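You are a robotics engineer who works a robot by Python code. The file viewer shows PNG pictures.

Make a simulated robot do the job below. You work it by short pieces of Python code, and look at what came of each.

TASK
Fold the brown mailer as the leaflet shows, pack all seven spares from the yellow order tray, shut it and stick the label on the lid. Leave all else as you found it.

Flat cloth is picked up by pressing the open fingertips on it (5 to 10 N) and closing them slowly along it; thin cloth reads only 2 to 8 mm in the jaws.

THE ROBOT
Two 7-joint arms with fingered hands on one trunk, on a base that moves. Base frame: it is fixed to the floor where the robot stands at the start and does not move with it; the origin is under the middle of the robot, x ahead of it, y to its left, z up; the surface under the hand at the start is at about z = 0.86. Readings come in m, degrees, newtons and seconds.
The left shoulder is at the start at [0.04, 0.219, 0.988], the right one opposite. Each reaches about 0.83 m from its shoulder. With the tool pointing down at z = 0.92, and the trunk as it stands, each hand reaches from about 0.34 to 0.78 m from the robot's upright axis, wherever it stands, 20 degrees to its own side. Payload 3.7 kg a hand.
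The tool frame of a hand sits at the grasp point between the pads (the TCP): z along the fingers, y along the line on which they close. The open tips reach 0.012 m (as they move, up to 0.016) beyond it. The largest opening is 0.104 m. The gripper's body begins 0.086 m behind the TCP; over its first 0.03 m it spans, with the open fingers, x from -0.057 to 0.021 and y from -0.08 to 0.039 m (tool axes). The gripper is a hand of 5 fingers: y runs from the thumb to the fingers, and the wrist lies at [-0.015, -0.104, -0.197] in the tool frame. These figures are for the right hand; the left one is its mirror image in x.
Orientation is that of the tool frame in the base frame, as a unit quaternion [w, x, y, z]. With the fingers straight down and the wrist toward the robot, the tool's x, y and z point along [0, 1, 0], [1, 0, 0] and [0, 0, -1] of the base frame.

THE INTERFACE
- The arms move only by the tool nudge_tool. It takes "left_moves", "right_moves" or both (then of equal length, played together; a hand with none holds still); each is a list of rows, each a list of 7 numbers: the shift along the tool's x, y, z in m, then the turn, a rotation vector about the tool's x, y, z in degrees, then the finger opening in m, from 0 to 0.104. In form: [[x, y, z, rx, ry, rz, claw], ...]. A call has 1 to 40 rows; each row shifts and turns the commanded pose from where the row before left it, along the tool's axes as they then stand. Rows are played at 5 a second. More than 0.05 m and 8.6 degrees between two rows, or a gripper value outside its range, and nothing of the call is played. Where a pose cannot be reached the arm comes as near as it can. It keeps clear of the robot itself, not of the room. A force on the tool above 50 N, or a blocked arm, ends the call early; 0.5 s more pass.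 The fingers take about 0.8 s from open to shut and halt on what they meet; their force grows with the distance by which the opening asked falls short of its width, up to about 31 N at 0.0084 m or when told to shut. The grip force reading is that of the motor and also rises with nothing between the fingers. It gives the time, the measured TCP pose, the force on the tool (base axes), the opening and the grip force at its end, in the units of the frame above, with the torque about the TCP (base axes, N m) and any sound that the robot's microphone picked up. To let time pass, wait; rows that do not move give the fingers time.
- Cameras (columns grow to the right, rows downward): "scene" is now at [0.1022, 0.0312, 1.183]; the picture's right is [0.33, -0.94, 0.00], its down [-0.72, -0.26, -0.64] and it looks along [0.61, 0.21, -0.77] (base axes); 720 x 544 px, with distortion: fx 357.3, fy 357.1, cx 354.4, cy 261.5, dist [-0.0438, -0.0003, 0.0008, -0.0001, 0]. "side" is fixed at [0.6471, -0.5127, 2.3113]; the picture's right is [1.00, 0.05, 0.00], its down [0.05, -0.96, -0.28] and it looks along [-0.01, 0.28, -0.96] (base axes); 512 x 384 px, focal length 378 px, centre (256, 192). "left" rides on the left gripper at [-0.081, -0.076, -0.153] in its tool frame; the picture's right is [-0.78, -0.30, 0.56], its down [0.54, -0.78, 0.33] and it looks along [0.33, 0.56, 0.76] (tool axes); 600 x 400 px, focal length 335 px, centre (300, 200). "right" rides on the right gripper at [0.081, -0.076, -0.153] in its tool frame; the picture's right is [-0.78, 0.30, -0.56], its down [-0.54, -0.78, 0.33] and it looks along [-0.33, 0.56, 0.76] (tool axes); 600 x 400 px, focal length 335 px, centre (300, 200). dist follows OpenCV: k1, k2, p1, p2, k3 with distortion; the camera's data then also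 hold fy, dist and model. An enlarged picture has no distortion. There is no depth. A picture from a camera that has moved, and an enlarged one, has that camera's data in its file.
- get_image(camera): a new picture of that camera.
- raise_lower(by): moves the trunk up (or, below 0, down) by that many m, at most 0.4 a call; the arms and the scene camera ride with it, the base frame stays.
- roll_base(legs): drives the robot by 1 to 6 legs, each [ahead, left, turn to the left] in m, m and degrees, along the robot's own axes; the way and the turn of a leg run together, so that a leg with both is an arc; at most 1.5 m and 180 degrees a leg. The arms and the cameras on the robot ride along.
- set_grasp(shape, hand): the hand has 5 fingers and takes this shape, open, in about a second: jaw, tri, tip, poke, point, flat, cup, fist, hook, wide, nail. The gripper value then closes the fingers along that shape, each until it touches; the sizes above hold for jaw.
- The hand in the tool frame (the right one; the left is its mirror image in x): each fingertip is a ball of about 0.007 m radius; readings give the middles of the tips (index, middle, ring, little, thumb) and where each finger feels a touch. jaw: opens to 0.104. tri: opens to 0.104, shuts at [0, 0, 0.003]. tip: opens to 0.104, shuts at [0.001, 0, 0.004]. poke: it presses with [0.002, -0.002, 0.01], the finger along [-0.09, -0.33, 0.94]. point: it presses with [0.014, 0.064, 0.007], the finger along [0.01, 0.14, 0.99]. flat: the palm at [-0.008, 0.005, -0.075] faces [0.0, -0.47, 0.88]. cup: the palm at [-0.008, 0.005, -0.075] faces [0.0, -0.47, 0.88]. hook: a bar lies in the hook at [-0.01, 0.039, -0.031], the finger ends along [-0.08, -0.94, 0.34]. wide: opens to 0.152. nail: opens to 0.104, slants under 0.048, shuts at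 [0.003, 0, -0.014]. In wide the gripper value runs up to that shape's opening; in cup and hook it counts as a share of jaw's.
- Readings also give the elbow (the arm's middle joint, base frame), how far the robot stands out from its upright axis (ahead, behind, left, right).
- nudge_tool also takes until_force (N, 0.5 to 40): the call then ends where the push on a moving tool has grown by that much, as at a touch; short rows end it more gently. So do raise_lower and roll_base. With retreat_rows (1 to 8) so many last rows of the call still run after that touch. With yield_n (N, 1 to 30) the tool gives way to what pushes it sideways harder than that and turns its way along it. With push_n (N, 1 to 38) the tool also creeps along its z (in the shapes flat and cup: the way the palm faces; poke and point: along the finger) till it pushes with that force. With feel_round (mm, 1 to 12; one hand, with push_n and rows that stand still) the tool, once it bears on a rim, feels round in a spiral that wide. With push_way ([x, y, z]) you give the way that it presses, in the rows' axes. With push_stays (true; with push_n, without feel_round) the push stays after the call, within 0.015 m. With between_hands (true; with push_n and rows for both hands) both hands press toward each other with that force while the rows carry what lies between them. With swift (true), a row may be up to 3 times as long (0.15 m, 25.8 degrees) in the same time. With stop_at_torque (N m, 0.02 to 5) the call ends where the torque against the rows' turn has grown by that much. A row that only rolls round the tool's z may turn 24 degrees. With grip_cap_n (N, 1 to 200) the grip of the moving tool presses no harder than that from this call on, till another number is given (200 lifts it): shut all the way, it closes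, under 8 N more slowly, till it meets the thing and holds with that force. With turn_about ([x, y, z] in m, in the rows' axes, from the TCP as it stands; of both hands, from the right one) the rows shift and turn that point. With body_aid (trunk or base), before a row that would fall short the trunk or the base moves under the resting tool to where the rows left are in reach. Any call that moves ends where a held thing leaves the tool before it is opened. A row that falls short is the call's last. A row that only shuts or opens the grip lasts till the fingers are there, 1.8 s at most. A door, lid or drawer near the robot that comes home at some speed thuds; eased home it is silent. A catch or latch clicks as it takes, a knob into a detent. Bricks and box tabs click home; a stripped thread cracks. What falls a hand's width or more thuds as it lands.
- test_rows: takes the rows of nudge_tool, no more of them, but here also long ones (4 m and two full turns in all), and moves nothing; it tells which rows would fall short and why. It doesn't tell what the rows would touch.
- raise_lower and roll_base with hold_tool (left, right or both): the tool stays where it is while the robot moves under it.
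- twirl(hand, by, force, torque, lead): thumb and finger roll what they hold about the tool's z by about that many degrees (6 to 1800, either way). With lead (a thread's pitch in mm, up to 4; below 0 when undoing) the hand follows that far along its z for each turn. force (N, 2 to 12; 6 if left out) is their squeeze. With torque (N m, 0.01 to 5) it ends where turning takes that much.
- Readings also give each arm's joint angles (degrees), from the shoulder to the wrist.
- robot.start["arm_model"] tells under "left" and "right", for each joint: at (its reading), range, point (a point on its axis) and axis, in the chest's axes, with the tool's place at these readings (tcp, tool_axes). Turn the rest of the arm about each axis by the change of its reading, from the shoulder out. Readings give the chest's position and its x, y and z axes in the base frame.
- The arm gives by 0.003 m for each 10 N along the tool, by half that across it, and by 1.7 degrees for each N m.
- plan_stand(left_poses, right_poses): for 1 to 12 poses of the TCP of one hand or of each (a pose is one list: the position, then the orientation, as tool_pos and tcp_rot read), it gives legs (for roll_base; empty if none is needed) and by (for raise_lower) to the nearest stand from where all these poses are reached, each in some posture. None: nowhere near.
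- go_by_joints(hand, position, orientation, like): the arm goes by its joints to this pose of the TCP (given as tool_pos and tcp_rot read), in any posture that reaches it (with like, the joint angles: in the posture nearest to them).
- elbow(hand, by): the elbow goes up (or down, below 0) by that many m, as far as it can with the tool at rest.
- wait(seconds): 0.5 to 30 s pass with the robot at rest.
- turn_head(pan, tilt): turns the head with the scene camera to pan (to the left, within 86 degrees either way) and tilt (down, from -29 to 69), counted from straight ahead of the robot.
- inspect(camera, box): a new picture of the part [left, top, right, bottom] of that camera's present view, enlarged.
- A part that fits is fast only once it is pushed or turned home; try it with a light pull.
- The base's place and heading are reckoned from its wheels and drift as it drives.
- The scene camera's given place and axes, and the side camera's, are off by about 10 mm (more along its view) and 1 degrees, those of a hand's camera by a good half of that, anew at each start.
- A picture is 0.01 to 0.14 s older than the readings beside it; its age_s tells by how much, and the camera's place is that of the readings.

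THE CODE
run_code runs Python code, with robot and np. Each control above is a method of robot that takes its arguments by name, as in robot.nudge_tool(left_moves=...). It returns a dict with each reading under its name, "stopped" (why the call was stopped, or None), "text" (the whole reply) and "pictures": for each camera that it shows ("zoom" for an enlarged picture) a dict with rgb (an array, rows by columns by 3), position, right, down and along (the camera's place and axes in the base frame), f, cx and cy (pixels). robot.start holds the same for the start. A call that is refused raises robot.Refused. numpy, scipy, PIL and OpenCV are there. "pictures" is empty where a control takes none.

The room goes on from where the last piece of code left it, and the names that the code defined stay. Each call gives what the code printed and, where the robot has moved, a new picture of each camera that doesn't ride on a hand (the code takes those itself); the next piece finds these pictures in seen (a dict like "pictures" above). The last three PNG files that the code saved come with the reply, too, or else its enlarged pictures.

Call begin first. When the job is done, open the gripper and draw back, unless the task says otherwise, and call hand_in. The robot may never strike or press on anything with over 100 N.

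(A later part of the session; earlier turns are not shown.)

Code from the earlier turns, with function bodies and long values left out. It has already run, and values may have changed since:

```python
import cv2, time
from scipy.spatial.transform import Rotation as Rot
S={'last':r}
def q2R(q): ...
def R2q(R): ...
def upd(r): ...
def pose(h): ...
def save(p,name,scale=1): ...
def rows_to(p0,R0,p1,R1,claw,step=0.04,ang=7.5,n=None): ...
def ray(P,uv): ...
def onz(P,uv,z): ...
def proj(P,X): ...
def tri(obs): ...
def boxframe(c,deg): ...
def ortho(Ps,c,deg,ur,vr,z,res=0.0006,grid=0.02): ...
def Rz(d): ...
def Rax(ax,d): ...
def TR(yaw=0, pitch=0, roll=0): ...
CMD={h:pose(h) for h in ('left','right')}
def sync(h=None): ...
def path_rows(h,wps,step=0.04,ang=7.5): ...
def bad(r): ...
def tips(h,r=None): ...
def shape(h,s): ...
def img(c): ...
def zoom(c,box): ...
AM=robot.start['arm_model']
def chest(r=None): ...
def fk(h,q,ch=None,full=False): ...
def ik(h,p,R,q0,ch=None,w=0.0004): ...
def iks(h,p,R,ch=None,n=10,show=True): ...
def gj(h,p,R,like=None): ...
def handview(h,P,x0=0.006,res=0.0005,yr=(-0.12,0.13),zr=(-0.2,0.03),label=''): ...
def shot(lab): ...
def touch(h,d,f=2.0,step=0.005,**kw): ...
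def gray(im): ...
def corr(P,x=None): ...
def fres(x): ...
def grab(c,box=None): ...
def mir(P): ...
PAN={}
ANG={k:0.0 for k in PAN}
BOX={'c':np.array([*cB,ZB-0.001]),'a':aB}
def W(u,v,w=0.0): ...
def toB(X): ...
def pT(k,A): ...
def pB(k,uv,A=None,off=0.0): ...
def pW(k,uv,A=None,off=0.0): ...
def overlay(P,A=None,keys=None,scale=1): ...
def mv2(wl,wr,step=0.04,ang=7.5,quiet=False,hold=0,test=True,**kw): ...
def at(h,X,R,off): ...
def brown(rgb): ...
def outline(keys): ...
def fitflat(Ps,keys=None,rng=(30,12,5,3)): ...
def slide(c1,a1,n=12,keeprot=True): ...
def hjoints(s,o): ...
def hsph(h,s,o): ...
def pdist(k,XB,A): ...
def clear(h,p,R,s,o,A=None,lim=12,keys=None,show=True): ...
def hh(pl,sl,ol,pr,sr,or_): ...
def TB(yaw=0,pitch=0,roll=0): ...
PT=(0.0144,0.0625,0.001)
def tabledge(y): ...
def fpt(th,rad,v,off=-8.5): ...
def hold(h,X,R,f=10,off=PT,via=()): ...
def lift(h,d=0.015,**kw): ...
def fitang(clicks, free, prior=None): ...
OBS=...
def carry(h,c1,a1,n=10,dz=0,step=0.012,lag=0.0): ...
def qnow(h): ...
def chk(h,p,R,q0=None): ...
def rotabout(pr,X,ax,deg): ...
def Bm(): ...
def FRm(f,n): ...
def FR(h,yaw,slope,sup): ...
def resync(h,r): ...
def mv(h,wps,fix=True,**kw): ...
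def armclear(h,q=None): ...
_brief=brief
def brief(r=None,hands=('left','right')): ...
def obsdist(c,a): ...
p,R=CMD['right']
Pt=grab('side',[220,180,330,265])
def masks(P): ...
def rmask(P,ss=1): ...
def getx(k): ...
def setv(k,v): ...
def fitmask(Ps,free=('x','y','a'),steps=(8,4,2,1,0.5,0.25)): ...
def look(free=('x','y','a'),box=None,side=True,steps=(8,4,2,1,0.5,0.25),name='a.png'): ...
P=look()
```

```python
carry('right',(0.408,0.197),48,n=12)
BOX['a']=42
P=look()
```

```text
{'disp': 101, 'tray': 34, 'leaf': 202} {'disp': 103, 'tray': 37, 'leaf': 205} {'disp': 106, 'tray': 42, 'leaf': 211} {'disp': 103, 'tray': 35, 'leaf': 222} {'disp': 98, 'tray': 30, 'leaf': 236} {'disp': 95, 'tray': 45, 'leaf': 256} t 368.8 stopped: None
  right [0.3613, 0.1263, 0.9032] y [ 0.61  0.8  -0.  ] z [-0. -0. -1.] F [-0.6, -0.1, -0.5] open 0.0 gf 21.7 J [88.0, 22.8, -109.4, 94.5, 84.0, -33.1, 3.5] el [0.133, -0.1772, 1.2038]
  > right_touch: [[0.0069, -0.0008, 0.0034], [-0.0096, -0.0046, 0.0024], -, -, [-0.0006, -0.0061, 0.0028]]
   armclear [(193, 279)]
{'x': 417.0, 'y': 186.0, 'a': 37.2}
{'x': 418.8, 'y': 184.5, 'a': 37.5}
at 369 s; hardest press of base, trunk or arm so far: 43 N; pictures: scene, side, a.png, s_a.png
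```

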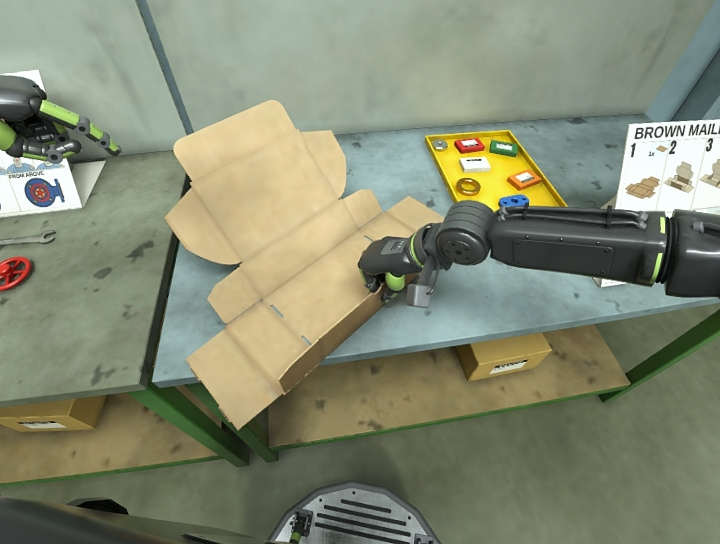

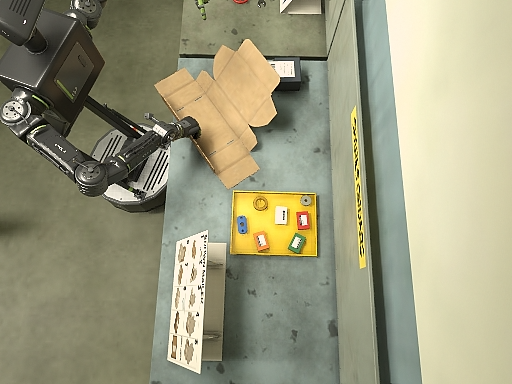

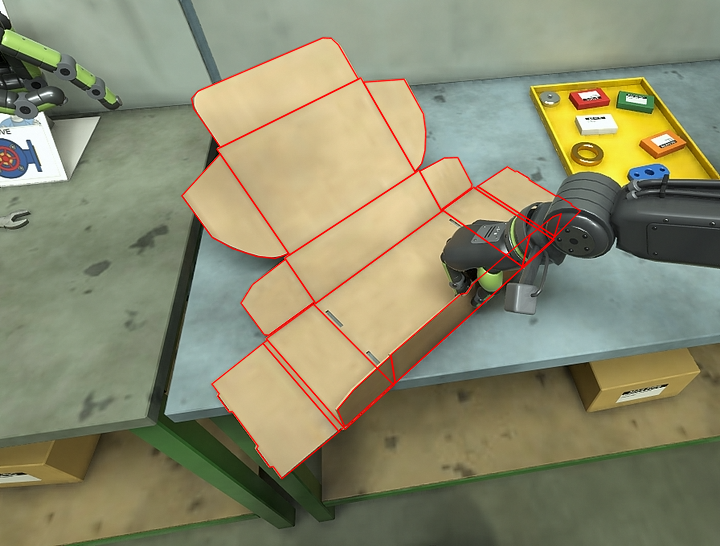

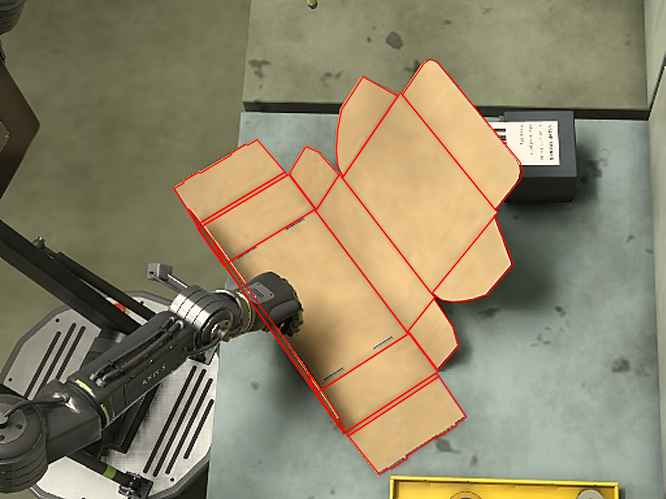

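```python
from functools import lru_cache
_hsph=hsph
@lru_cache(None)
def hsph(h,s,o):
    C,r_,n=_hsph(h,s,o); return C,r_,np.array(n)
def polyd(poly,Q):
    a=np.array(poly,float); b=np.roll(a,-1,0); e=b-a; d=Q[:,None]-a[None]
    t=np.clip((d*e).sum(2)/(e*e).sum(1),0,1); dist=np.linalg.norm(d-t[...,None]*e,axis=2).min(1)
    cond=((a[:,1]>Q[:,1:2])!=(b[:,1]>Q[:,1:2]))&(Q[:,:1]<a[:,0]+e[:,0]*(Q[:,1:2]-a[:,1])/np.where(e[:,1]==0,1e-9,e[:,1]))
    return np.where(cond.sum(1)%2==1,0,dist)
def pdist(k,XB,A,T=None):
    R,t=T or pT(k,A); L=(XB-t)@R; return np.hypot(polyd(PAN[k][3],L[:,:2]),L[:,2])-1
def envd(X):
    d=np.hypot(np.maximum(0,0.268-X[:,0]),np.maximum(0,X[:,2]-0.8605))
    for k,hh_ in (('disp',0.965),('tray',0.905)):
        d=np.minimum(d,np.hypot(polyd(OBS[k],X[:,:2]),np.maximum(0,X[:,2]-hh_)))
    return d*1000
def shoulder(h):
    c,C=chest(); return c+C@np.array(AM[h]['point'][1])
def optR(h,X,off,s,o,A,x0,skip=('idx3',),mk=TB,cap=14,wz=0.97,reg=0.004,prev=None,keys=None,reach=0.605):
    C,Rr,Nn=hsph(h,s,o); m=~np.isin(Nn,skip); C=C[m];Rr=Rr[m]*1000;Nn=Nn[m]; Ts={k:pT(k,A) for k in (keys or PAN)}; sh=shoulder(h); sg=-1 if h=='left' else 1
    def ev(x):
        p,R=at(h,X,mk(*x),off); Xs=p+C@R.T; XB=toB(Xs); D=np.array([pdist(k,XB,A,T) for k,T in Ts.items()]+[envd(Xs)])-Rr
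        wr=p+R@np.array([-0.015*sg,-0.104,-0.197]); return D,wr
    def cost(x):
        D,wr=ev(x); L=np.linalg.norm(wr-sh)
        return max(0,cap-D.min())**2*0.3+max(0,(L-reach)*1000)**2*0.1+max(0,(0.27-L)*1000)**2*0.1+max(0,(wz-wr[2])*1000)**2*0.02+reg*((x-np.array(x0))**2).sum()+(0 if prev is None else 0.02*((x-prev)**2).sum())
    from scipy.optimize import minimize
    st=np.array(x0 if prev is None else prev,float)
    s_=minimize(cost,st,method='Nelder-Mead',options=dict(initial_simplex=np.vstack([st,st+12*np.eye(3)]),xatol=0.7,fatol=0.05,maxfev=120))
    D,wr=ev(s_.x); i,j=np.unravel_index(D.argmin(),D.shape)
    print(s_.x.round(0),'clear %.0f'%D.min(),(list(Ts)+['env'])[i],Nn[j],'wrist',wr.round(3),'L %.3f'%np.linalg.norm(wr-sh)); return s_.x
def bpt(th,r_,v,off=-8.5): return pW('back',(85+r_,v),{'back':th},off)[0]
t0=time.time(); prev=None; PLAN=[]
for th,r_,v in [(42,150,95),(50,150,95),(60,145,92),(75,130,88),(90,118,85),(105,110,80),(120,105,80),(133,105,80)]:
    print(th,end=' '); prev=optR('left',bpt(th,r_,v),PT,'point',0,{**ANG,'back':max(th,47),'lid':0},(-135,40,0),prev=prev); PLAN.append((th,r_,v,prev))
print(time.time()-t0)
```

```text
42 [-130.   38.    4.] clear 15 dustL palm wrist [0.548 0.636 1.012] L 0.605
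50 [-131.   46.    4.] clear 7 lid idx2 wrist [0.542 0.632 0.991] L 0.605
60 [-135.   49.    2.] clear 8 lid idx2 wrist [0.549 0.612 0.991] L 0.605
75 [-140.   49.   -2.] clear 10 lid idx2 wrist [0.558 0.575 0.991] L 0.604
90 [-144.   47.   -4.] clear 10 lid idx2 wrist [0.555 0.543 0.992] L 0.594
105 [-146.   44.   -6.] clear 10 lid idx2 wrist [0.549 0.513 0.996] L 0.582
120 [-148.   39.   -7.] clear 10 lid idx2 wrist [0.537 0.49  1.003] L 0.565
133 [-149.   33.   -7.] clear 10 lid idx2 wrist [0.523 0.47  1.015] L 0.547
1.8148224353790283
at 369 s; hardest press of base, trunk or arm so far: 43 N; pictures: none, as the robot has not moved
```

```python
mv('right',[(None,None,0.055)],hold=2,quiet=True,fix=False); sync('right')
P=look(side=False,steps=(4,2,1,0.5,0.25))
ph=(W(-89,25,13),TB(0,0))
for a in (120,133,138): clear('right',*ph,'jaw',0.055,{**ANG,'back':a,'lid':3},lim=30,keys=['front','back','lid','tuck'])
mv('right',[(W(-87,0,40),TB(0)),(W(-89,25,26),TB(0))],quiet=True)
touch('right',(0,0,-0.025),3)
r=mv('right',[CMD['right']],hold=6,push_n=15,push_stays=True,test=False); print(toB(tips('right')))
th,r_,v,x=PLAN[0]; w0=at('left',bpt(th,r_,v),TB(*x),PT)
fd=w0[1]@np.array([0,0.6,0.8]); fd[2]=0; fd/=np.linalg.norm(fd)
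wps=[at('left',bpt(th,r_,v+170)+[0,0,0.1],TB(-115,35,0),PT),at('left',bpt(th,r_,v+150),TB(-122,38,4),PT),at('left',bpt(th,r_,v+70),TB(-126,38,4),PT),w0]
for w in wps: chk('left',*w); clear('left',*w,'point',0,lim=30)
```

```text
resync right 5.2 0.2
{'x': 418.5, 'y': 184.8, 'a': 37.5}
{'front': (np.str_('palm'), 7.7), 'table': (np.str_('mid3'), 3.0)}
{'front': (np.str_('palm'), 7.7), 'lid': (np.str_('palm'), 23.9), 'tuck': (np.str_('wrist'), 6.7), 'table': (np.str_('mid3'), 3.0)}
{'front': (np.str_('palm'), 7.7), 'lid': (np.str_('palm'), 9.5), 'tuck': (np.str_('wrist'), -19.3), 'table': (np.str_('mid3'), 3.0)}
resync right 3.0 0.3
t 374.1 stopped: stopped in row 4 (right hand): the force on the tool changed by as much as was asked; the commanded pose now lies on the row's line, as far along as the tool got
  right [0.3332, 0.1504, 0.8742] y [0.79 0.61 0.  ] z [-0.  0. -1.] F [0.4, -0.7, 0.7] open 0.0548 gf 0.2 J [82.5, 21.9, -108.8, 104.2, 50.1, -41.1, 46.3] el [0.1338, -0.1763, 1.1733]
  > right_touch: [[0.009, 0.0374, 0.0117], -, -, -, -]
   armclear [(165, 287)]
t 375.7 stopped: None
  right [0.3343, 0.1525, 0.8738] y [0.79 0.61 0.03] z [ 0.02  0.02 -1.  ] F [-1.8, -2.7, 16.1] open 0.0532 gf 0.0 J [81.4, 22.3, -108.3, 104.1, 48.0, -40.4, 46.9] el [0.1309, -0.1747, 1.1658]
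  > right_touch: [[0.0102, 0.0358, 0.0121], [-0.0091, 0.0326, 0.0113], -, -, -]
   armclear [(163, 287)]
[[ -53.6362   31.7463    7.9414]
 [ -53.3802   14.8426    8.8902]
 [ -52.2571   -2.0666   11.1612]
 [ -50.1907  -17.4125   23.7644]
 [-121.8416   25.7258    7.0119]]
left [ -4.  61.  29.  73. 127. -92. -78.] err 0.000 margin 23 elbow [0.112 0.697 1.074] wrist [0.392 0.769 1.123]
{}
left [  9.  54.  11.  55. 124. -96. -99.] err 0.000 margin 19 elbow [0.145 0.663 1.045] wrist [0.421 0.757 1.011]
{}
left [  29.   50.   -5.   46.  119.  -95. -100.] err 0.000 margin 20 elbow [0.205 0.622 1.049] wrist [0.487 0.694 1.011]
{'dustL': (np.str_('idx3'), 12.9)}
left [  52.   40.  -15.   23.  109. -100. -107.] err 0.001 margin 15 elbow [0.275 0.557 1.082] wrist [0.548 0.637 1.012]
{'lid': (np.str_('idx3'), 12.9), 'dustL': (np.str_('palm'), 13.4)}
at 376 s; hardest press of base, trunk or arm so far: 43 N; pictures: scene, side, a.png
```

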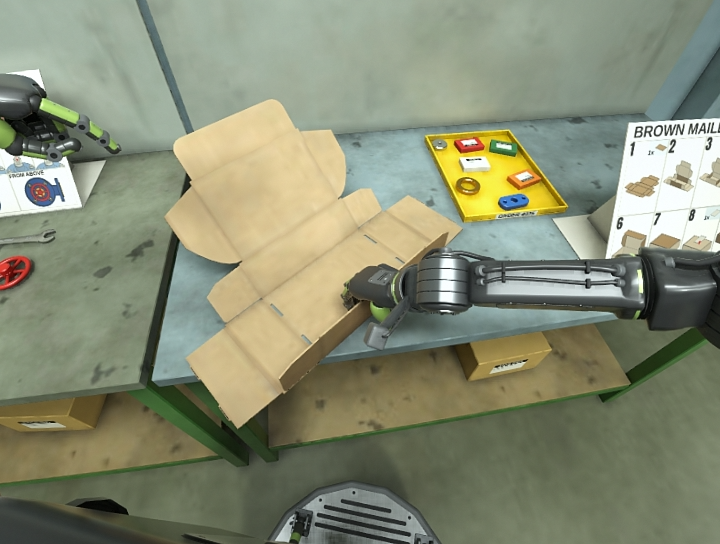

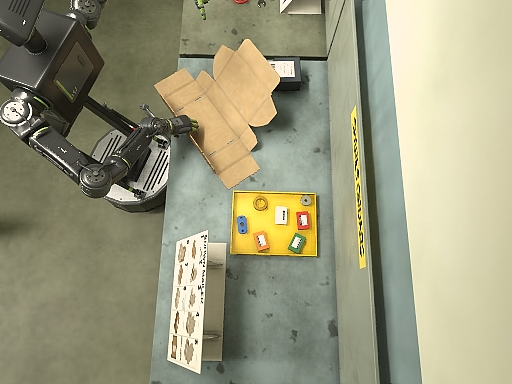

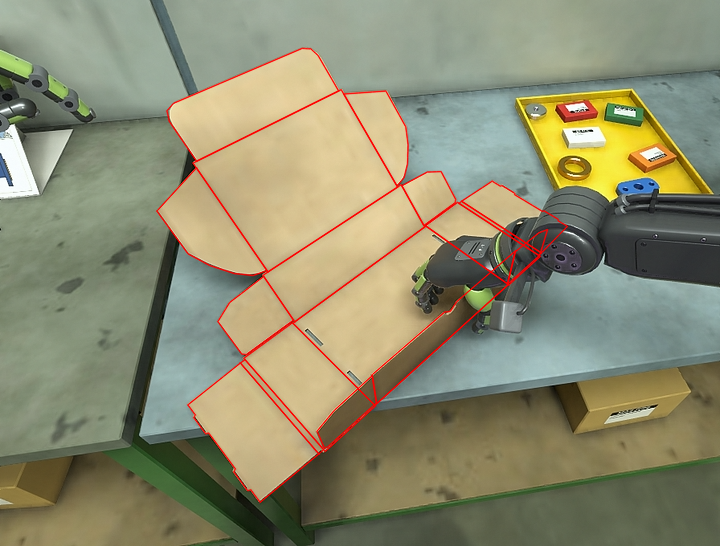

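```python
mv('left',wps[:2]); mv('left',wps[2:],step=0.02)
mv('left',[at('left',bpt(th,r_,v),TB(*x),PT) for th,r_,v,x in PLAN[1:5]],step=0.01,hold=2)
ANG['back']=90
P=look(('back','lid'),side=False)
```

```text
TEST left left hand would fall short: row 5, 6, 7 (row 5: joint 3, 5 at its end (1 is at the shoulder); short by 0.027 m and 2.0 degrees; another posture of the arm reaches the last pose; with body_aid the robot looks for a place from which the rows are in reach)
left fingertips at the last pose, as now bent (base frame): [[0.43, 0.503, 0.957], [0.441, 0.596, 0.962], [0.455, 0.603, 0.964], [0.466, 0.607, 0.968], [0.421, 0.543, 0.959]]
Traceback (most recent call last):
  File "code77", line 2, in <module>
    mv('left',wps[:2]); mv('left',wps[2:],step=0.02)
    ~~^^^^^^^^^^^^^^^^
  File "code57", line 8, in mv
    r=_mv(h,wps,**kw)
  File "code13", line 23, in mv
    if not t.startswith('every row'): print('TEST',h,t); raise RuntimeError('unreachable')
                                                         ^^^^^^^^^^^^^^^^^^^^^^^^^^^^^^^^^
RuntimeError: unreachable
at 376 s; hardest press of base, trunk or arm so far: 43 N; pictures: scene, side
```

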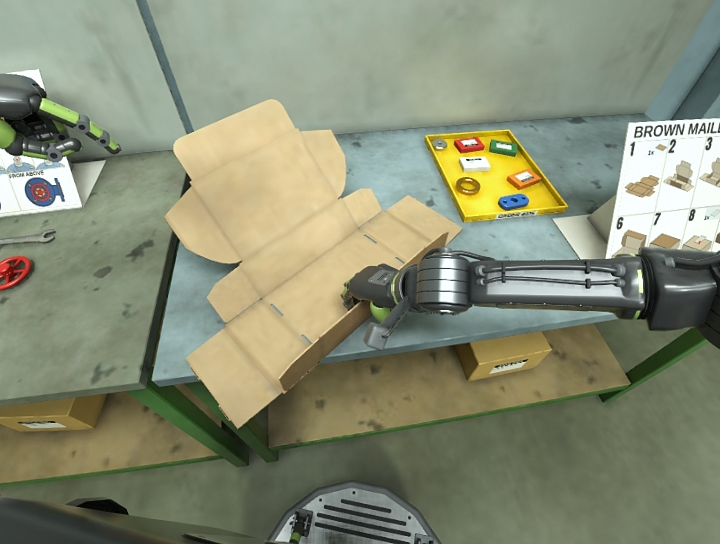

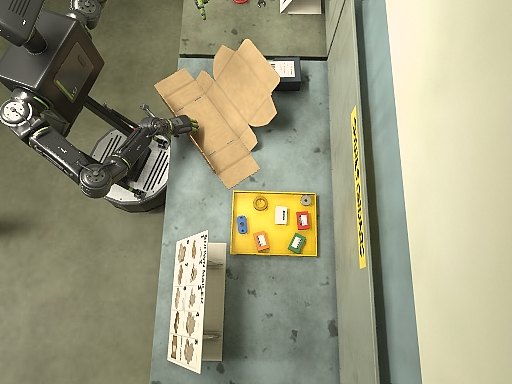

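```python
def jpath(h,q1,s):
    q0=qnow(h); m=1e9; ac=1e9; mb=1e9
    for t in np.linspace(0,1,12):
        q=q0+(np.array(q1)-q0)*t; p,R=fk(h,q); C,Rr,Nn=hsph(h,*s); X=p+C@R.T; m=min(m,(envd(X)-Rr*1000).min()); ac=min(ac,*armclear(h,q)); XB=toB(X); mb=min(mb,min((pdist(k,XB,ANG)-Rr*1000).min() for k in PAN))
    print('joint path: env %.0f arm %.0f box %.0f'%(m,ac,mb)); return min(m,ac,mb)
wA=at('left',(0.40,0.56,1.09),TB(-115,30,0),PT)
q=chk('left',*wA,np.array([35,70,-25,70,-45,75,100.])); 
qq=q
for w in wps[1:]+[at('left',bpt(th,r_,v),TB(*x),PT) for th,r_,v,x in PLAN[2::2]]: qq=chk('left',*w,qq)
jpath('left',q,('point',0))
```

```text
left [ 23. 102. -49.  71.  -2.  81.  72.] err 0.000 margin 34 elbow [0.107 0.731 1.271] wrist [0.376 0.804 1.178]
left [ 31.  76. -56.  55.  -9.  82.  60.] err 0.000 margin 33 elbow [0.165 0.702 1.145] wrist [0.421 0.757 1.011]
left [ 48.  64. -66.  46. -16.  83.  65.] err 0.000 margin 32 elbow [0.218 0.657 1.123] wrist [0.487 0.694 1.011]
left [ 60.  47. -72.  23. -21.  92.  66.] err 0.001 margin 21 elbow [0.279 0.575 1.112] wrist [0.548 0.637 1.012]
left [ 59.  44. -71.  22. -14.  99.  66.] err 0.001 margin 16 elbow [0.281 0.563 1.1  ] wrist [0.548 0.613 0.991]
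left [ 60.  44. -78.  34. -15.  99.  69.] err 0.000 margin 16 elbow [0.284 0.559 1.104] wrist [0.555 0.544 0.992]
left [ 61.  47. -80.  52. -22.  88.  74.] err 0.000 margin 27 elbow [0.278 0.577 1.111] wrist [0.537 0.491 1.003]
joint path: env 219 arm 270 box 114
at 376 s; hardest press of base, trunk or arm so far: 43 N; pictures: none, as the robot has not moved
```

```python
gj('left',*wA,q)
mv('left',wps[1:2]); mv('left',wps[2:],step=0.02)
mv('left',[at('left',bpt(th,r_,v),TB(*x),PT) for th,r_,v,x in PLAN[1:5]],step=0.01,hold=2)
ANG['back']=90
P=look(('back','lid'),side=False)
```

```text
t 380.7 stopped: None
  left [0.4029, 0.6166, 1.0614] y [ 0.18 -0.84  0.51] z [ 0.11 -0.49 -0.86] F [0.4, 0.1, 0.1] open 0.0961 gf 0.0 J [23.0, 101.6, -48.8, 71.4, -1.9, 81.3, 71.9] el [0.1061, 0.7296, 1.2698]
  > right_touch: [[0.0106, 0.0352, 0.0112], [-0.0092, 0.0351, 0.0114], -, -, -]
   armclear [(271, 806)]
t 382.1 stopped: None
  left [0.4379, 0.553, 0.9174] y [ 0.08 -0.79  0.61] z [ 0.12 -0.6  -0.79] F [0.0, 1.0, 0.3] open 0.0961 gf 0.1 J [24.9, 74.6, -47.4, 55.6, -13.0, 82.1, 62.4] el [0.1604, 0.7015, 1.1359]
  > right_touch: [[0.0098, 0.0379, 0.0121], [-0.0086, 0.0342, 0.0117], -, -, -]
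   armclear [(104, 806)]
resync left 2.9 0.4
t 385.7 stopped: None
  left [0.5386, 0.4349, 0.9198] y [-0.03 -0.79  0.61] z [ 0.05 -0.61 -0.79] F [-0.2, 0.4, 0.3] open 0.0961 gf 0.0 J [56.1, 47.0, -54.0, 25.6, -35.0, 92.0, 69.5] el [0.2739, 0.5808, 1.1022]
  > right_touch: [[0.0102, 0.0354, 0.012], [-0.0097, 0.0341, 0.0117], -, -, -]
   armclear [(107, 802)]
t 389.3 stopped: None
  left [0.467, 0.3477, 0.9344] y [-0.18 -0.66  0.73] z [-0.27 -0.68 -0.68] F [1.1, 0.8, 0.3] open 0.0 gf 0.1 J [53.2, 42.3, -54.3, 36.3, -32.1, 100.2, 75.6] el [0.2733, 0.5595, 1.0803]
  > left_touch: [[-0.0187, 0.068, 0.0059], -, -, -, -]
  > right_touch: [[0.0104, 0.0371, 0.0127], [-0.0092, 0.0338, 0.0122], -, -, -]
   armclear [(85, 796)]
{'back': 91.2, 'lid': -0.6}
at 389 s; hardest press of base, trunk or arm so far: 43 N; pictures: scene, side, a.png
```

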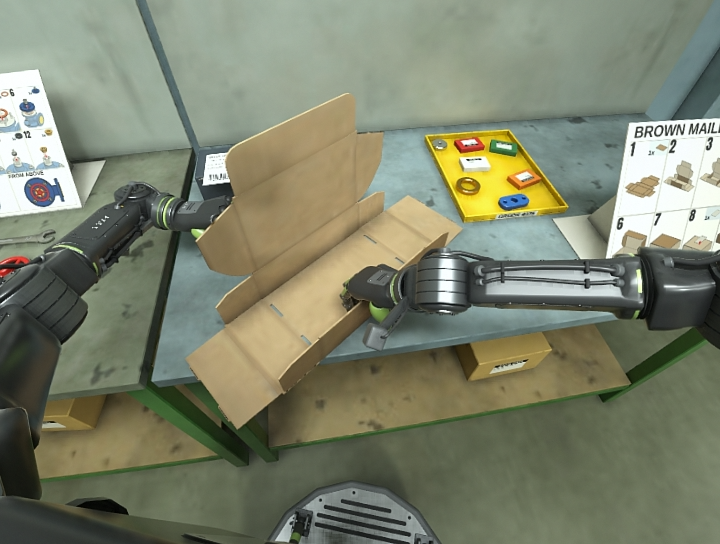

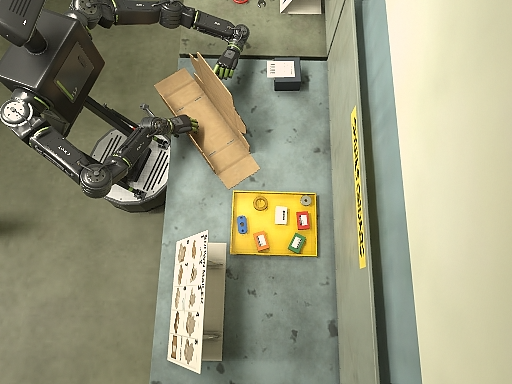

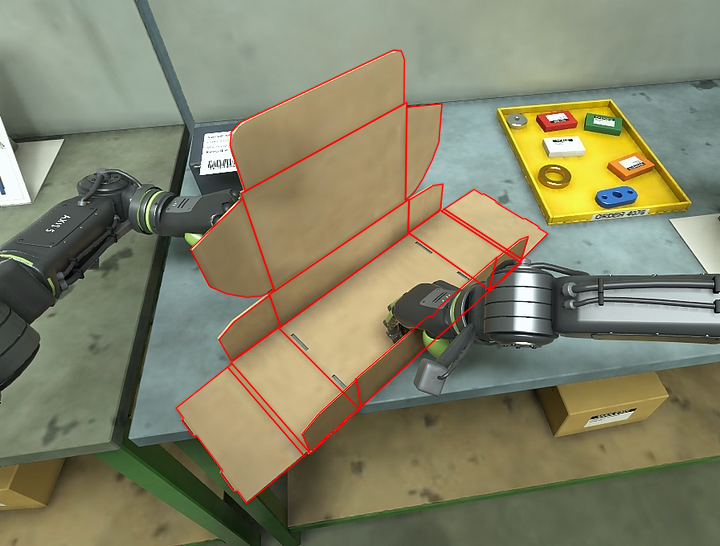

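```python
ANG['lid']=0
seq=[(97,114,83,(-145,46,-5)),(105,110,80,(-146,44,-6)),(113,107,80,(-147,42,-6)),(120,105,80,(-148,39,-7)),(129,105,80,(-149,35,-7))]
mv('left',[at('left',bpt(th,r_,v),TB(*x),PT) for th,r_,v,x in seq],step=0.01,hold=3)
ANG['back']=130
P=look(('back','lid'),side=False,name='b.png'); print(toB(tips('left'))[0],S['last']['right_contact_force'])
mv('left',[at('left',bpt(th,r_,v),TB(*x),PT) for th,r_,v,x in seq[::-1][1:]+[(85,118,85,(-144,47,-4)),(72,125,88,(-140,47,-2))]],step=0.01,hold=3)
ANG['back']=85
P=look(('x','y','a','back','lid'),side=False)
```

```text
t 392.4 stopped: None
  left [0.4238, 0.3076, 0.9133] y [-0.29 -0.76  0.58] z [-0.32 -0.49 -0.81] F [0.2, 0.9, 2.9] open 0.0 gf 0.1 J [51.6, 46.6, -59.2, 58.3, -39.8, 87.8, 83.7] el [0.2603, 0.5829, 1.0827]
  > left_touch: [[-0.0185, 0.0679, 0.0056], -, -, -, -]
  > right_touch: [-, [-0.0087, 0.0343, 0.0115], -, -, -]
   armclear [(106, 740)]
{'back': 131.5, 'lid': -3.8}
[28.9202 79.6252 86.8636] [-1.0, -0.6, 14.3]
t 395.9 stopped: None
  left [0.4929, 0.3764, 0.9322] y [-0.14 -0.67  0.73] z [-0.19 -0.71 -0.68] F [0.3, 0.0, -0.1] open 0.0959 gf 0.0 J [56.8, 39.8, -54.0, 22.8, -33.3, 104.4, 71.1] el [0.2844, 0.5478, 1.0895]
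  > right_touch: [-, [-0.0093, 0.0344, 0.0128], -, -, -]
   armclear [(84, 789)]
resync left 3.1 0.5
{'x': 421.5, 'y': 185.8, 'a': 38.3, 'back': 88.8, 'lid': -3.8}
at 397 s; hardest press of base, trunk or arm so far: 43 N; pictures: scene, side, b.png, a.png
```

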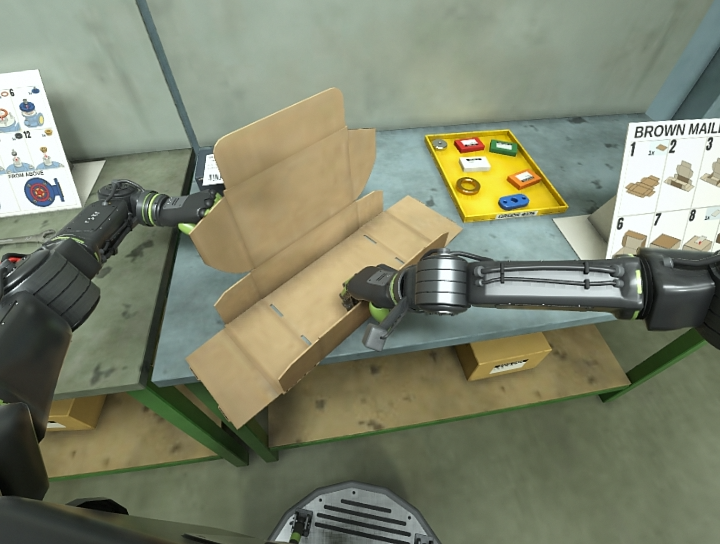

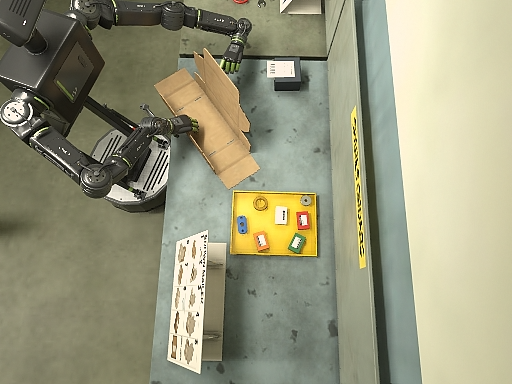

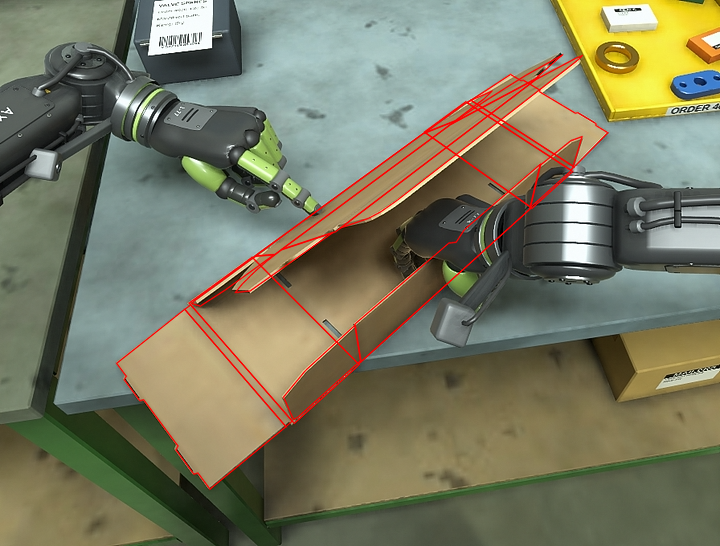

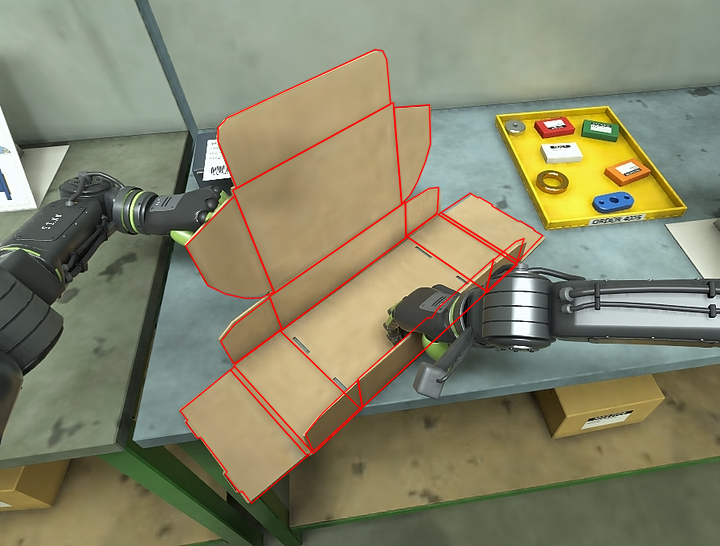

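```python
BOX['c'][:2]=(0.4185,0.1848);BOX['a']=37.5
fitflat([P],['sideL','sideR','inL','inR'],(5,3,2)); ANG['back']=86;ANG['lid']=0; fitmask([P],('back','lid','ebL','ebR','dustL','dustR'),(2,1,0.5))
def ept(k,ph,rad,w,off=-8.5,A=None):
    su=1 if k[1]=='b' else -1; sv=1 if k[2]=='L' else -1
    return pW(k,(su*(85+w),sv*(129+rad)),{**(A or ANG),k:ph},off)[0]
def plan_ear(h,k,phs,x0s,rad=62,w=32,other=None,**kw):
    prev=None; out=[]
    for ph,x0 in zip(phs,x0s):
        X=ept(k,ph,rad,w); print(ph,end=' '); prev=optR(h,X,PT,'point',0,{**ANG,k:max(ph,ANG[k])},x0,prev=prev,cap=9,**kw); out.append((ph,prev))
        if other: 
            pp=at(h,X,TB(*prev),PT); print('    hands',hh(pp,'point',0,*other) if h=='left' else hh(*other,pp,'point',0))
    return out
PHS=[-10,15,40,65,90,112,132]
EB=plan_ear('left','ebL',PHS,[(-140,35,0),(-135,35,0),(-125,35,0),(-110,35,0),(-100,35,0),(-90,35,0),(-85,35,0)],other=(pose('right'),'jaw',0.055),reg=0.02)
```

```text
box [0.4196 0.1845 0.8627] 37.42 n 30 med 0.29 bias -0.02
{'back': 86.0, 'lid': -1.0, 'ebL': -0.5, 'ebR': -1.0, 'dustL': -3.0, 'dustR': -3.0}
-10 [-140.   33.    0.] clear 19 env th2 wrist [0.473 0.633 0.969] L 0.558
    hands (np.str_('idx3'), np.str_('idx2'), 209)
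15 [-138.   33.    1.] clear 11 ebL idx2 wrist [0.439 0.623 0.97 ] L 0.526
    hands (np.str_('idx3'), np.str_('idx2'), 192)
40 [-131.   33.   -0.] clear 11 ebL idx2 wrist [0.399 0.607 0.971] L 0.489
    hands (np.str_('idx3'), np.str_('idx1'), 169)
65 [-121.   34.    0.] clear 11 ebL idx2 wrist [0.348 0.585 0.97 ] L 0.442
    hands (np.str_('idx3'), np.str_('idx1'), 143)
90 [-110.   34.    0.] clear 11 ebL idx2 wrist [0.311 0.555 0.97 ] L 0.405
    hands (np.str_('idx3'), np.str_('idx1'), 117)
112 [-100.   34.   -0.] clear 9 ebL idx2 wrist [0.285 0.526 0.971] L 0.377
    hands (np.str_('idx3'), np.str_('idx1'), 100)
132 [-91.  34.   1.] clear 8 ebL idx2 wrist [0.263 0.496 0.97 ] L 0.356
    hands (np.str_('idx3'), np.str_('mid1'), 94)
at 397 s; hardest press of base, trunk or arm so far: 43 N; pictures: none, as the robot has not moved
```

```python
def pathclear(h,wps,s,o,A=None,other=None,start=None,show=True):
    A=A or ANG; p,R=start or CMD[h]; C,Rr,Nn=hsph(h,s,o); Ts={k:pT(k,A) for k in PAN}; out=[]; mn=1e9
    for w in wps:
        p1=p if w[0] is None else np.array(w[0]); R1=R if len(w)<2 or w[1] is None else w[1]; rv=Rot.from_matrix(R.T@R1).as_rotvec(); best=(1e9,)
        n=max(2,int(np.linalg.norm(p1-p)/0.012+np.degrees(np.linalg.norm(rv))/5))
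        for t in np.linspace(0,1,n+1)[1:]:
            pp=p+(p1-p)*t; RR=R@Rot.from_rotvec(rv*t).as_matrix(); X=pp+C@RR.T; XB=toB(X)
            D=np.array([pdist(k,XB,A,T) for k,T in Ts.items()]+[envd(X)])-Rr*1000; i,j=np.unravel_index(D.argmin(),D.shape)
            if D[i,j]<best[0]: best=(round(float(D[i,j])),(list(Ts)+['env'])[i],str(Nn[j]))
            if other:
                d=hh((pp,RR),s,o,*other) if h=='left' else hh(*other,(pp,RR),s,o)
                if d[2]<best[0]: best=(d[2],'hand',str(d[0])+'/'+str(d[1]))
        out.append(best); mn=min(mn,best[0]); p,R=p1,R1
    if show: print('path',out)
    return mn
def safe(h,wps,s,o,lim=4,other=None,**kw):
    if pathclear(h,wps,s,o,other=other)<lim: raise RuntimeError('path too tight')
    return mv(h,wps,**kw)
def earw(h,k,plan,rad=62,w=32,sub=2):
    out=[]
    for (a,xa),(b,xb) in zip(plan[:-1],plan[1:]):
        for t in np.arange(1,sub+1)/sub: out.append(at(h,ept(k,a+(b-a)*t,rad,w),TB(*(np.array(xa)+(np.array(xb)-np.array(xa))*t)),PT))
    return [at(h,ept(k,plan[0][0],rad,w),TB(*plan[0][1]),PT)]+out
for k in ('ebL','ebR','dustL','dustR'): ANG[k]=0
EB=[(ph,(x[0],30,0)) for ph,x in EB]
ws=earw('left','ebL',EB)
safe('left',[at('left',W(140,170,70),TB(-140,33,0),PT),ws[0]],'point',0,step=0.025)
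mv('left',ws[1:],step=0.012,hold=2)
ANG['ebL']=132; P=look(None,side=False,name='b.png',box=[170,200,400,380]); print(toB(tips('left'))[0])
mv('left',ws[::-1][1:8],step=0.015,hold=2)
ANG['ebL']=87; P=look(None,side=True,box=[170,200,400,380])
```

```text
path [(30, 'lid', 'idx3'), (11, 'ebL', 'idx3')]
t 399.2 stopped: None
  left [0.4195, 0.4493, 0.8632] y [-0.19 -0.84  0.5 ] z [-0.12 -0.49 -0.86] F [0.1, 0.4, -0.7] open 0.0959 gf 0.1 J [38.2, 61.9, -54.9, 58.4, -35.2, 84.4, 68.5] el [0.205, 0.6548, 1.0941]
  > right_touch: [-, [-0.0093, 0.034, 0.0121], -, -, -]
   armclear [(75, 804)]
resync left 3.7 0.3
t 404.7 stopped: None
  left [0.3676, 0.3339, 0.8683] y [ 0.51 -0.7   0.5 ] z [ 0.3  -0.4  -0.87] F [0.4, 1.0, 0.2] open 0.0002 gf 0.0 J [-9.8, 69.7, -27.5, 118.6, 7.0, -4.1, 46.2] el [0.1061, 0.7135, 1.0991]
  > left_touch: [[-0.01, 0.0688, 0.0056], -, -, -, -]
  > right_touch: [-, [-0.0081, 0.034, 0.0124], -, -, -]
   armclear [(79, 760)]
[34.1908 95.7958 36.5421]
t 407.0 stopped: None
  left [0.3576, 0.4049, 0.8688] y [ 0.01 -0.87  0.5 ] z [ 0.01 -0.5  -0.87] F [0.1, 0.7, 0.0] open 0.0959 gf 0.0 J [23.1, 77.8, -56.4, 92.6, -20.0, 49.9, 67.4] el [0.1522, 0.7103, 1.1474]
  > right_touch: [[0.0112, 0.0371, 0.0123], [-0.0088, 0.0338, 0.0124], -, -, -]
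   armclear [(82, 804)]
resync left 4.7 0.4
at 408 s; hardest press of base, trunk or arm so far: 43 N; pictures: scene, side, b.png, a.png, s_a.png
```

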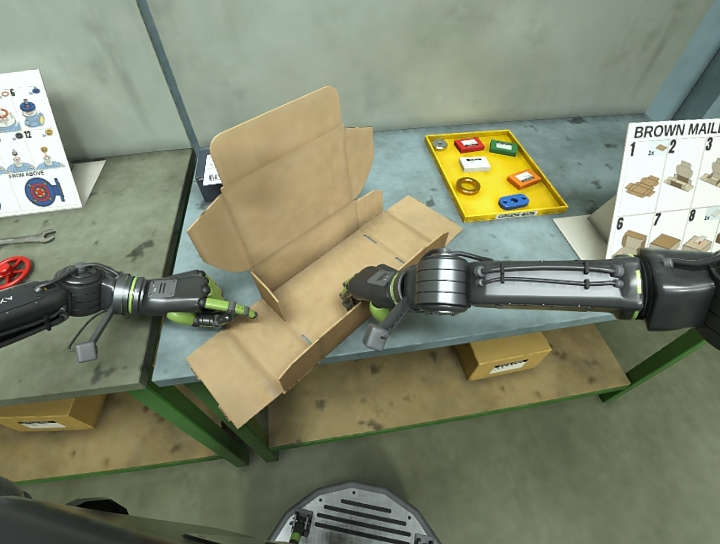

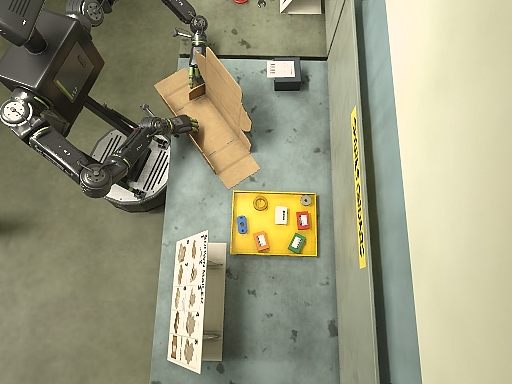

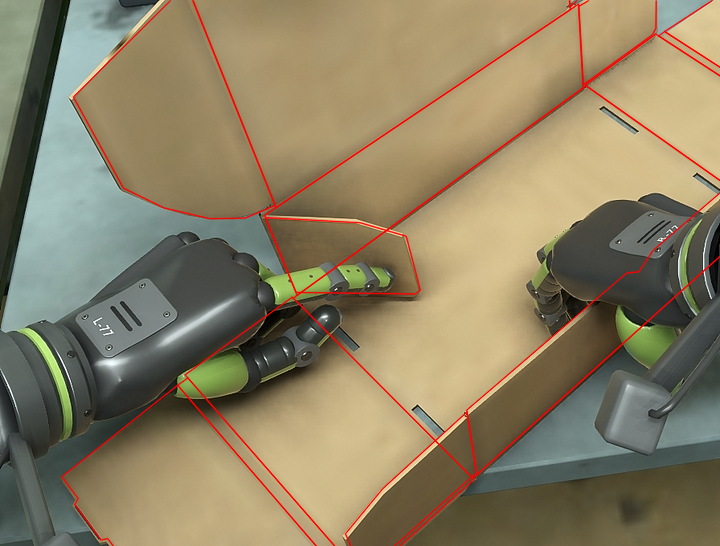

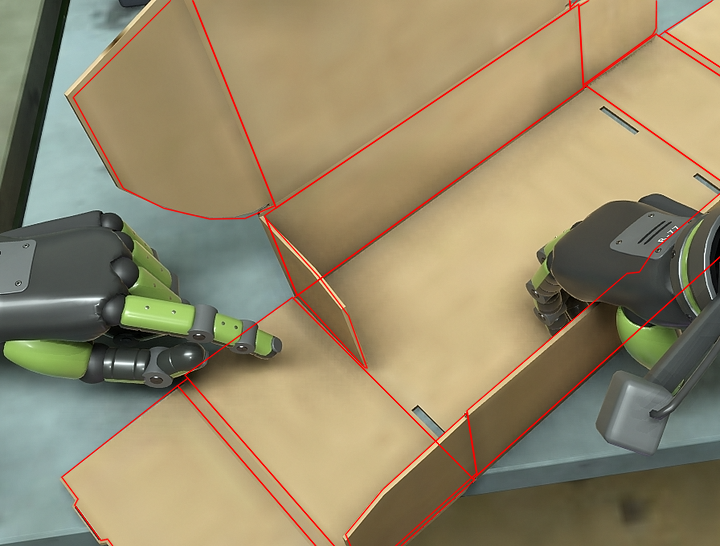

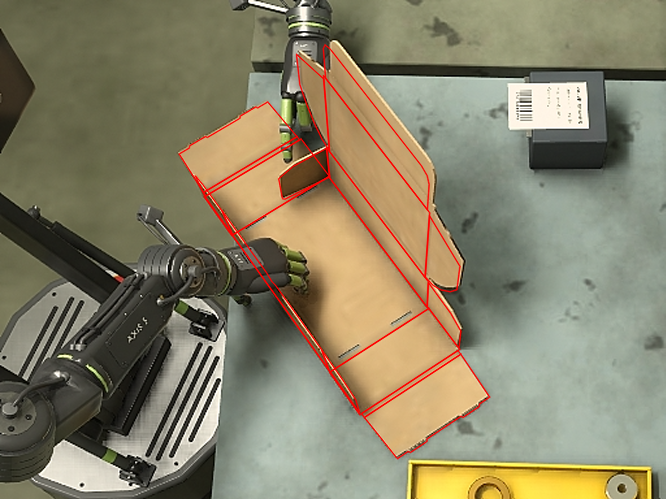

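```python
ANG['back']=85
p,R=CMD['left']
safe('left',[(p+Bm()@[0,0.06,0.03],R),(p+Bm()@[0.02,0.13,0.12],R)],'point',0,step=0.025)
lift('right',0.03,fix=False); sync('right')
mv('right',[(W(-85,5,40),TB(0),0.055)],quiet=True)
r=mv('right',[(None,None,0.0)],hold=3,grip_cap_n=22,quiet=True,fix=False); sync('right')
print([obsdist(np.array([0.41,0.20]),a) for a in (37,25,10,0,-10)])
carry('right',(0.405,0.205),3,n=10)
BOX['a']=-2
P=look()
```

```text
path [(29, 'inL', 'th2'), (63, 'inL', 'th2')]
t 410.1 stopped: None
  left [0.2997, 0.5162, 0.9856] y [ 0.02 -0.87  0.5 ] z [ 0.01 -0.5  -0.87] F [-0.4, 0.9, -1.0] open 0.0959 gf 0.0 J [20.1, 109.0, -62.3, 102.2, 3.6, 65.1, 52.0] el [0.0907, 0.7281, 1.3023]
  > right_touch: [-, [-0.0081, 0.0341, 0.0119], -, -, -]
   armclear [(200, 805)]
resync left 3.4 0.2
resync right 8.7 1.5
[{'disp': 220, 'tray': 32, 'leaf': 231}, {'disp': 219, 'tray': 41, 'leaf': 213}, {'disp': 194, 'tray': 31, 'leaf': 210}, {'disp': 170, 'tray': 65, 'leaf': 216}, {'disp': 136, 'tray': 113, 'leaf': 210}]
{'disp': 221, 'tray': 23, 'leaf': 208} {'disp': 216, 'tray': 33, 'leaf': 205} {'disp': 209, 'tray': 31, 'leaf': 206} {'disp': 196, 'tray': 32, 'leaf': 211} {'disp': 184, 'tray': 57, 'leaf': 218} t 418.8 stopped: None
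  right [0.3219, 0.2037, 0.9026] y [1.   0.06 0.  ] z [ 0.  0. -1.] F [0.2, 2.2, 1.7] open 0.0 gf 22.3 J [75.9, 8.3, -100.7, 107.5, 35.0, -78.1, 87.2] el [0.1633, -0.1061, 1.1449]
  > right_touch: [[0.0068, 0.0008, 0.0032], [-0.0064, 0.0001, 0.0039], [-0.0268, -0.0019, -0.0007], -, [0.0007, -0.0033, 0.0022]]
   armclear [(198, 288)]
{'x': 415.0, 'y': 203.0, 'a': -2.4}
{'x': 413.0, 'y': 199.8, 'a': 1.3}
at 419 s; hardest press of base, trunk or arm so far: 43 N; pictures: scene, side, a.png, s_a.png
```

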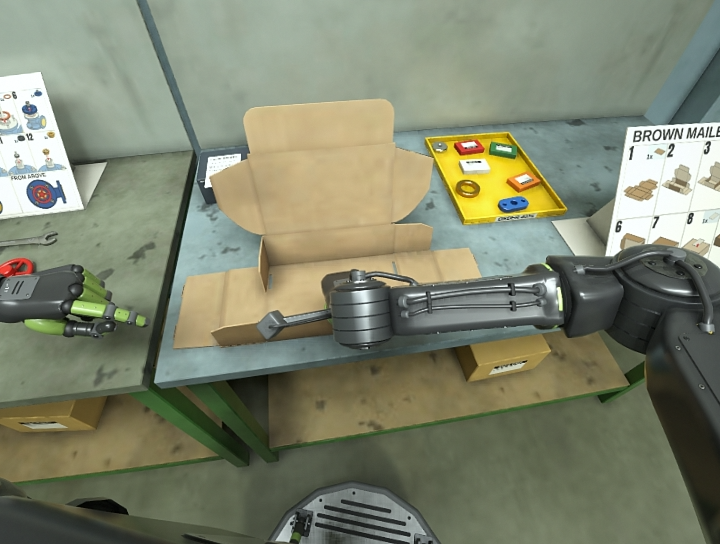

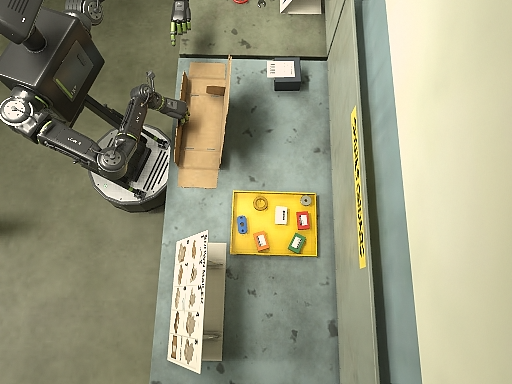

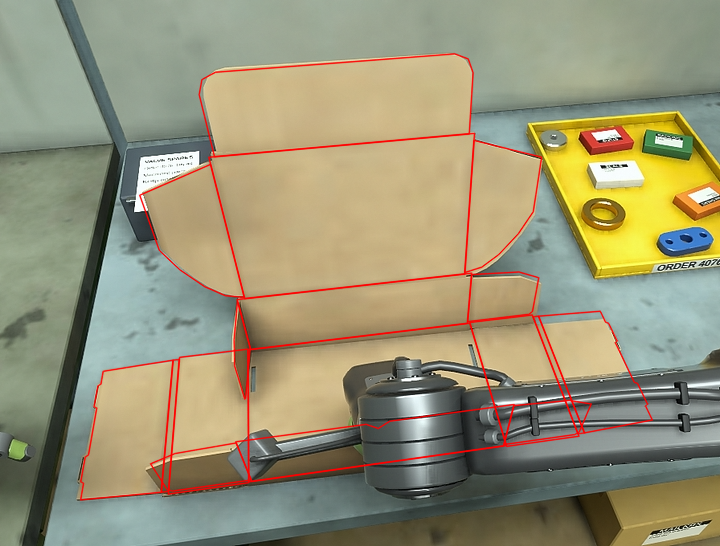

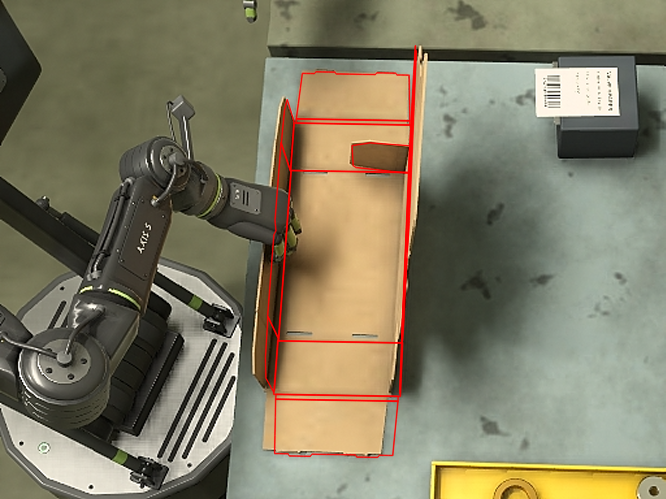

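```python
mv('right',[(None,None,0.06)],hold=2,quiet=True,fix=False); lift('right',0.11)
mv('right',[((0.26,-0.05,1.05),TR(25,5))],quiet=True)
mv('left',[((0.38,0.42,1.05),TR(-70,15))])
r=upd(robot.roll_base(legs=[[0,-0.02,0],[0,0,27]])); sync(); brief(); print(r['robot x, y, heading'])
r=upd(robot.turn_head(pan=-10,tilt=52))
BOX['c'][:2]=(0.408,0.205); BOX['a']=-3
P=look()
```

```text
resync right 3.1 0.4
t 425.7 stopped: None
  left [0.3815, 0.4182, 1.0498] y [ 0.33 -0.91  0.26] z [ 0.09 -0.25 -0.97] F [-0.5, 0.9, -0.5] open 0.0959 gf 0.1 J [-0.2, 116.4, -22.3, 117.2, -7.5, 29.4, 93.4] el [0.1238, 0.6999, 1.3585]
   armclear [(308, 804)]
t 428.0 stopped: None
  left [0.2389, 0.5928, 1.0503] y [ 0.71 -0.66  0.26] z [ 0.19 -0.18 -0.96] F [0.3, -0.2, -0.5] open 0.0959 gf 0.0 J [-0.1, 116.4, -22.3, 117.3, -7.5, 29.3, 93.5] el [-0.1185, 0.7251, 1.3595]
  right [0.3477, 0.1245, 1.0513] y [0.61 0.79 0.09] z [ 0.05  0.07 -1.  ] F [-0.1, -0.1, 1.2] open 0.0574 gf 0.0 J [88.4, 67.1, -84.9, 127.8, 77.1, -53.5, 22.4] el [0.1656, -0.2484, 1.2204]
   armclear [(329, 864), (310, 258)]
[-0.0957, 0.217, 9.6]
{'x': 416.0, 'y': 202.0, 'a': -2.6}
{'x': 407.8, 'y': 200.2, 'a': -0.2}
at 429 s; hardest press of base, trunk or arm so far: 43 N; pictures: scene, side, a.png, s_a.png
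```

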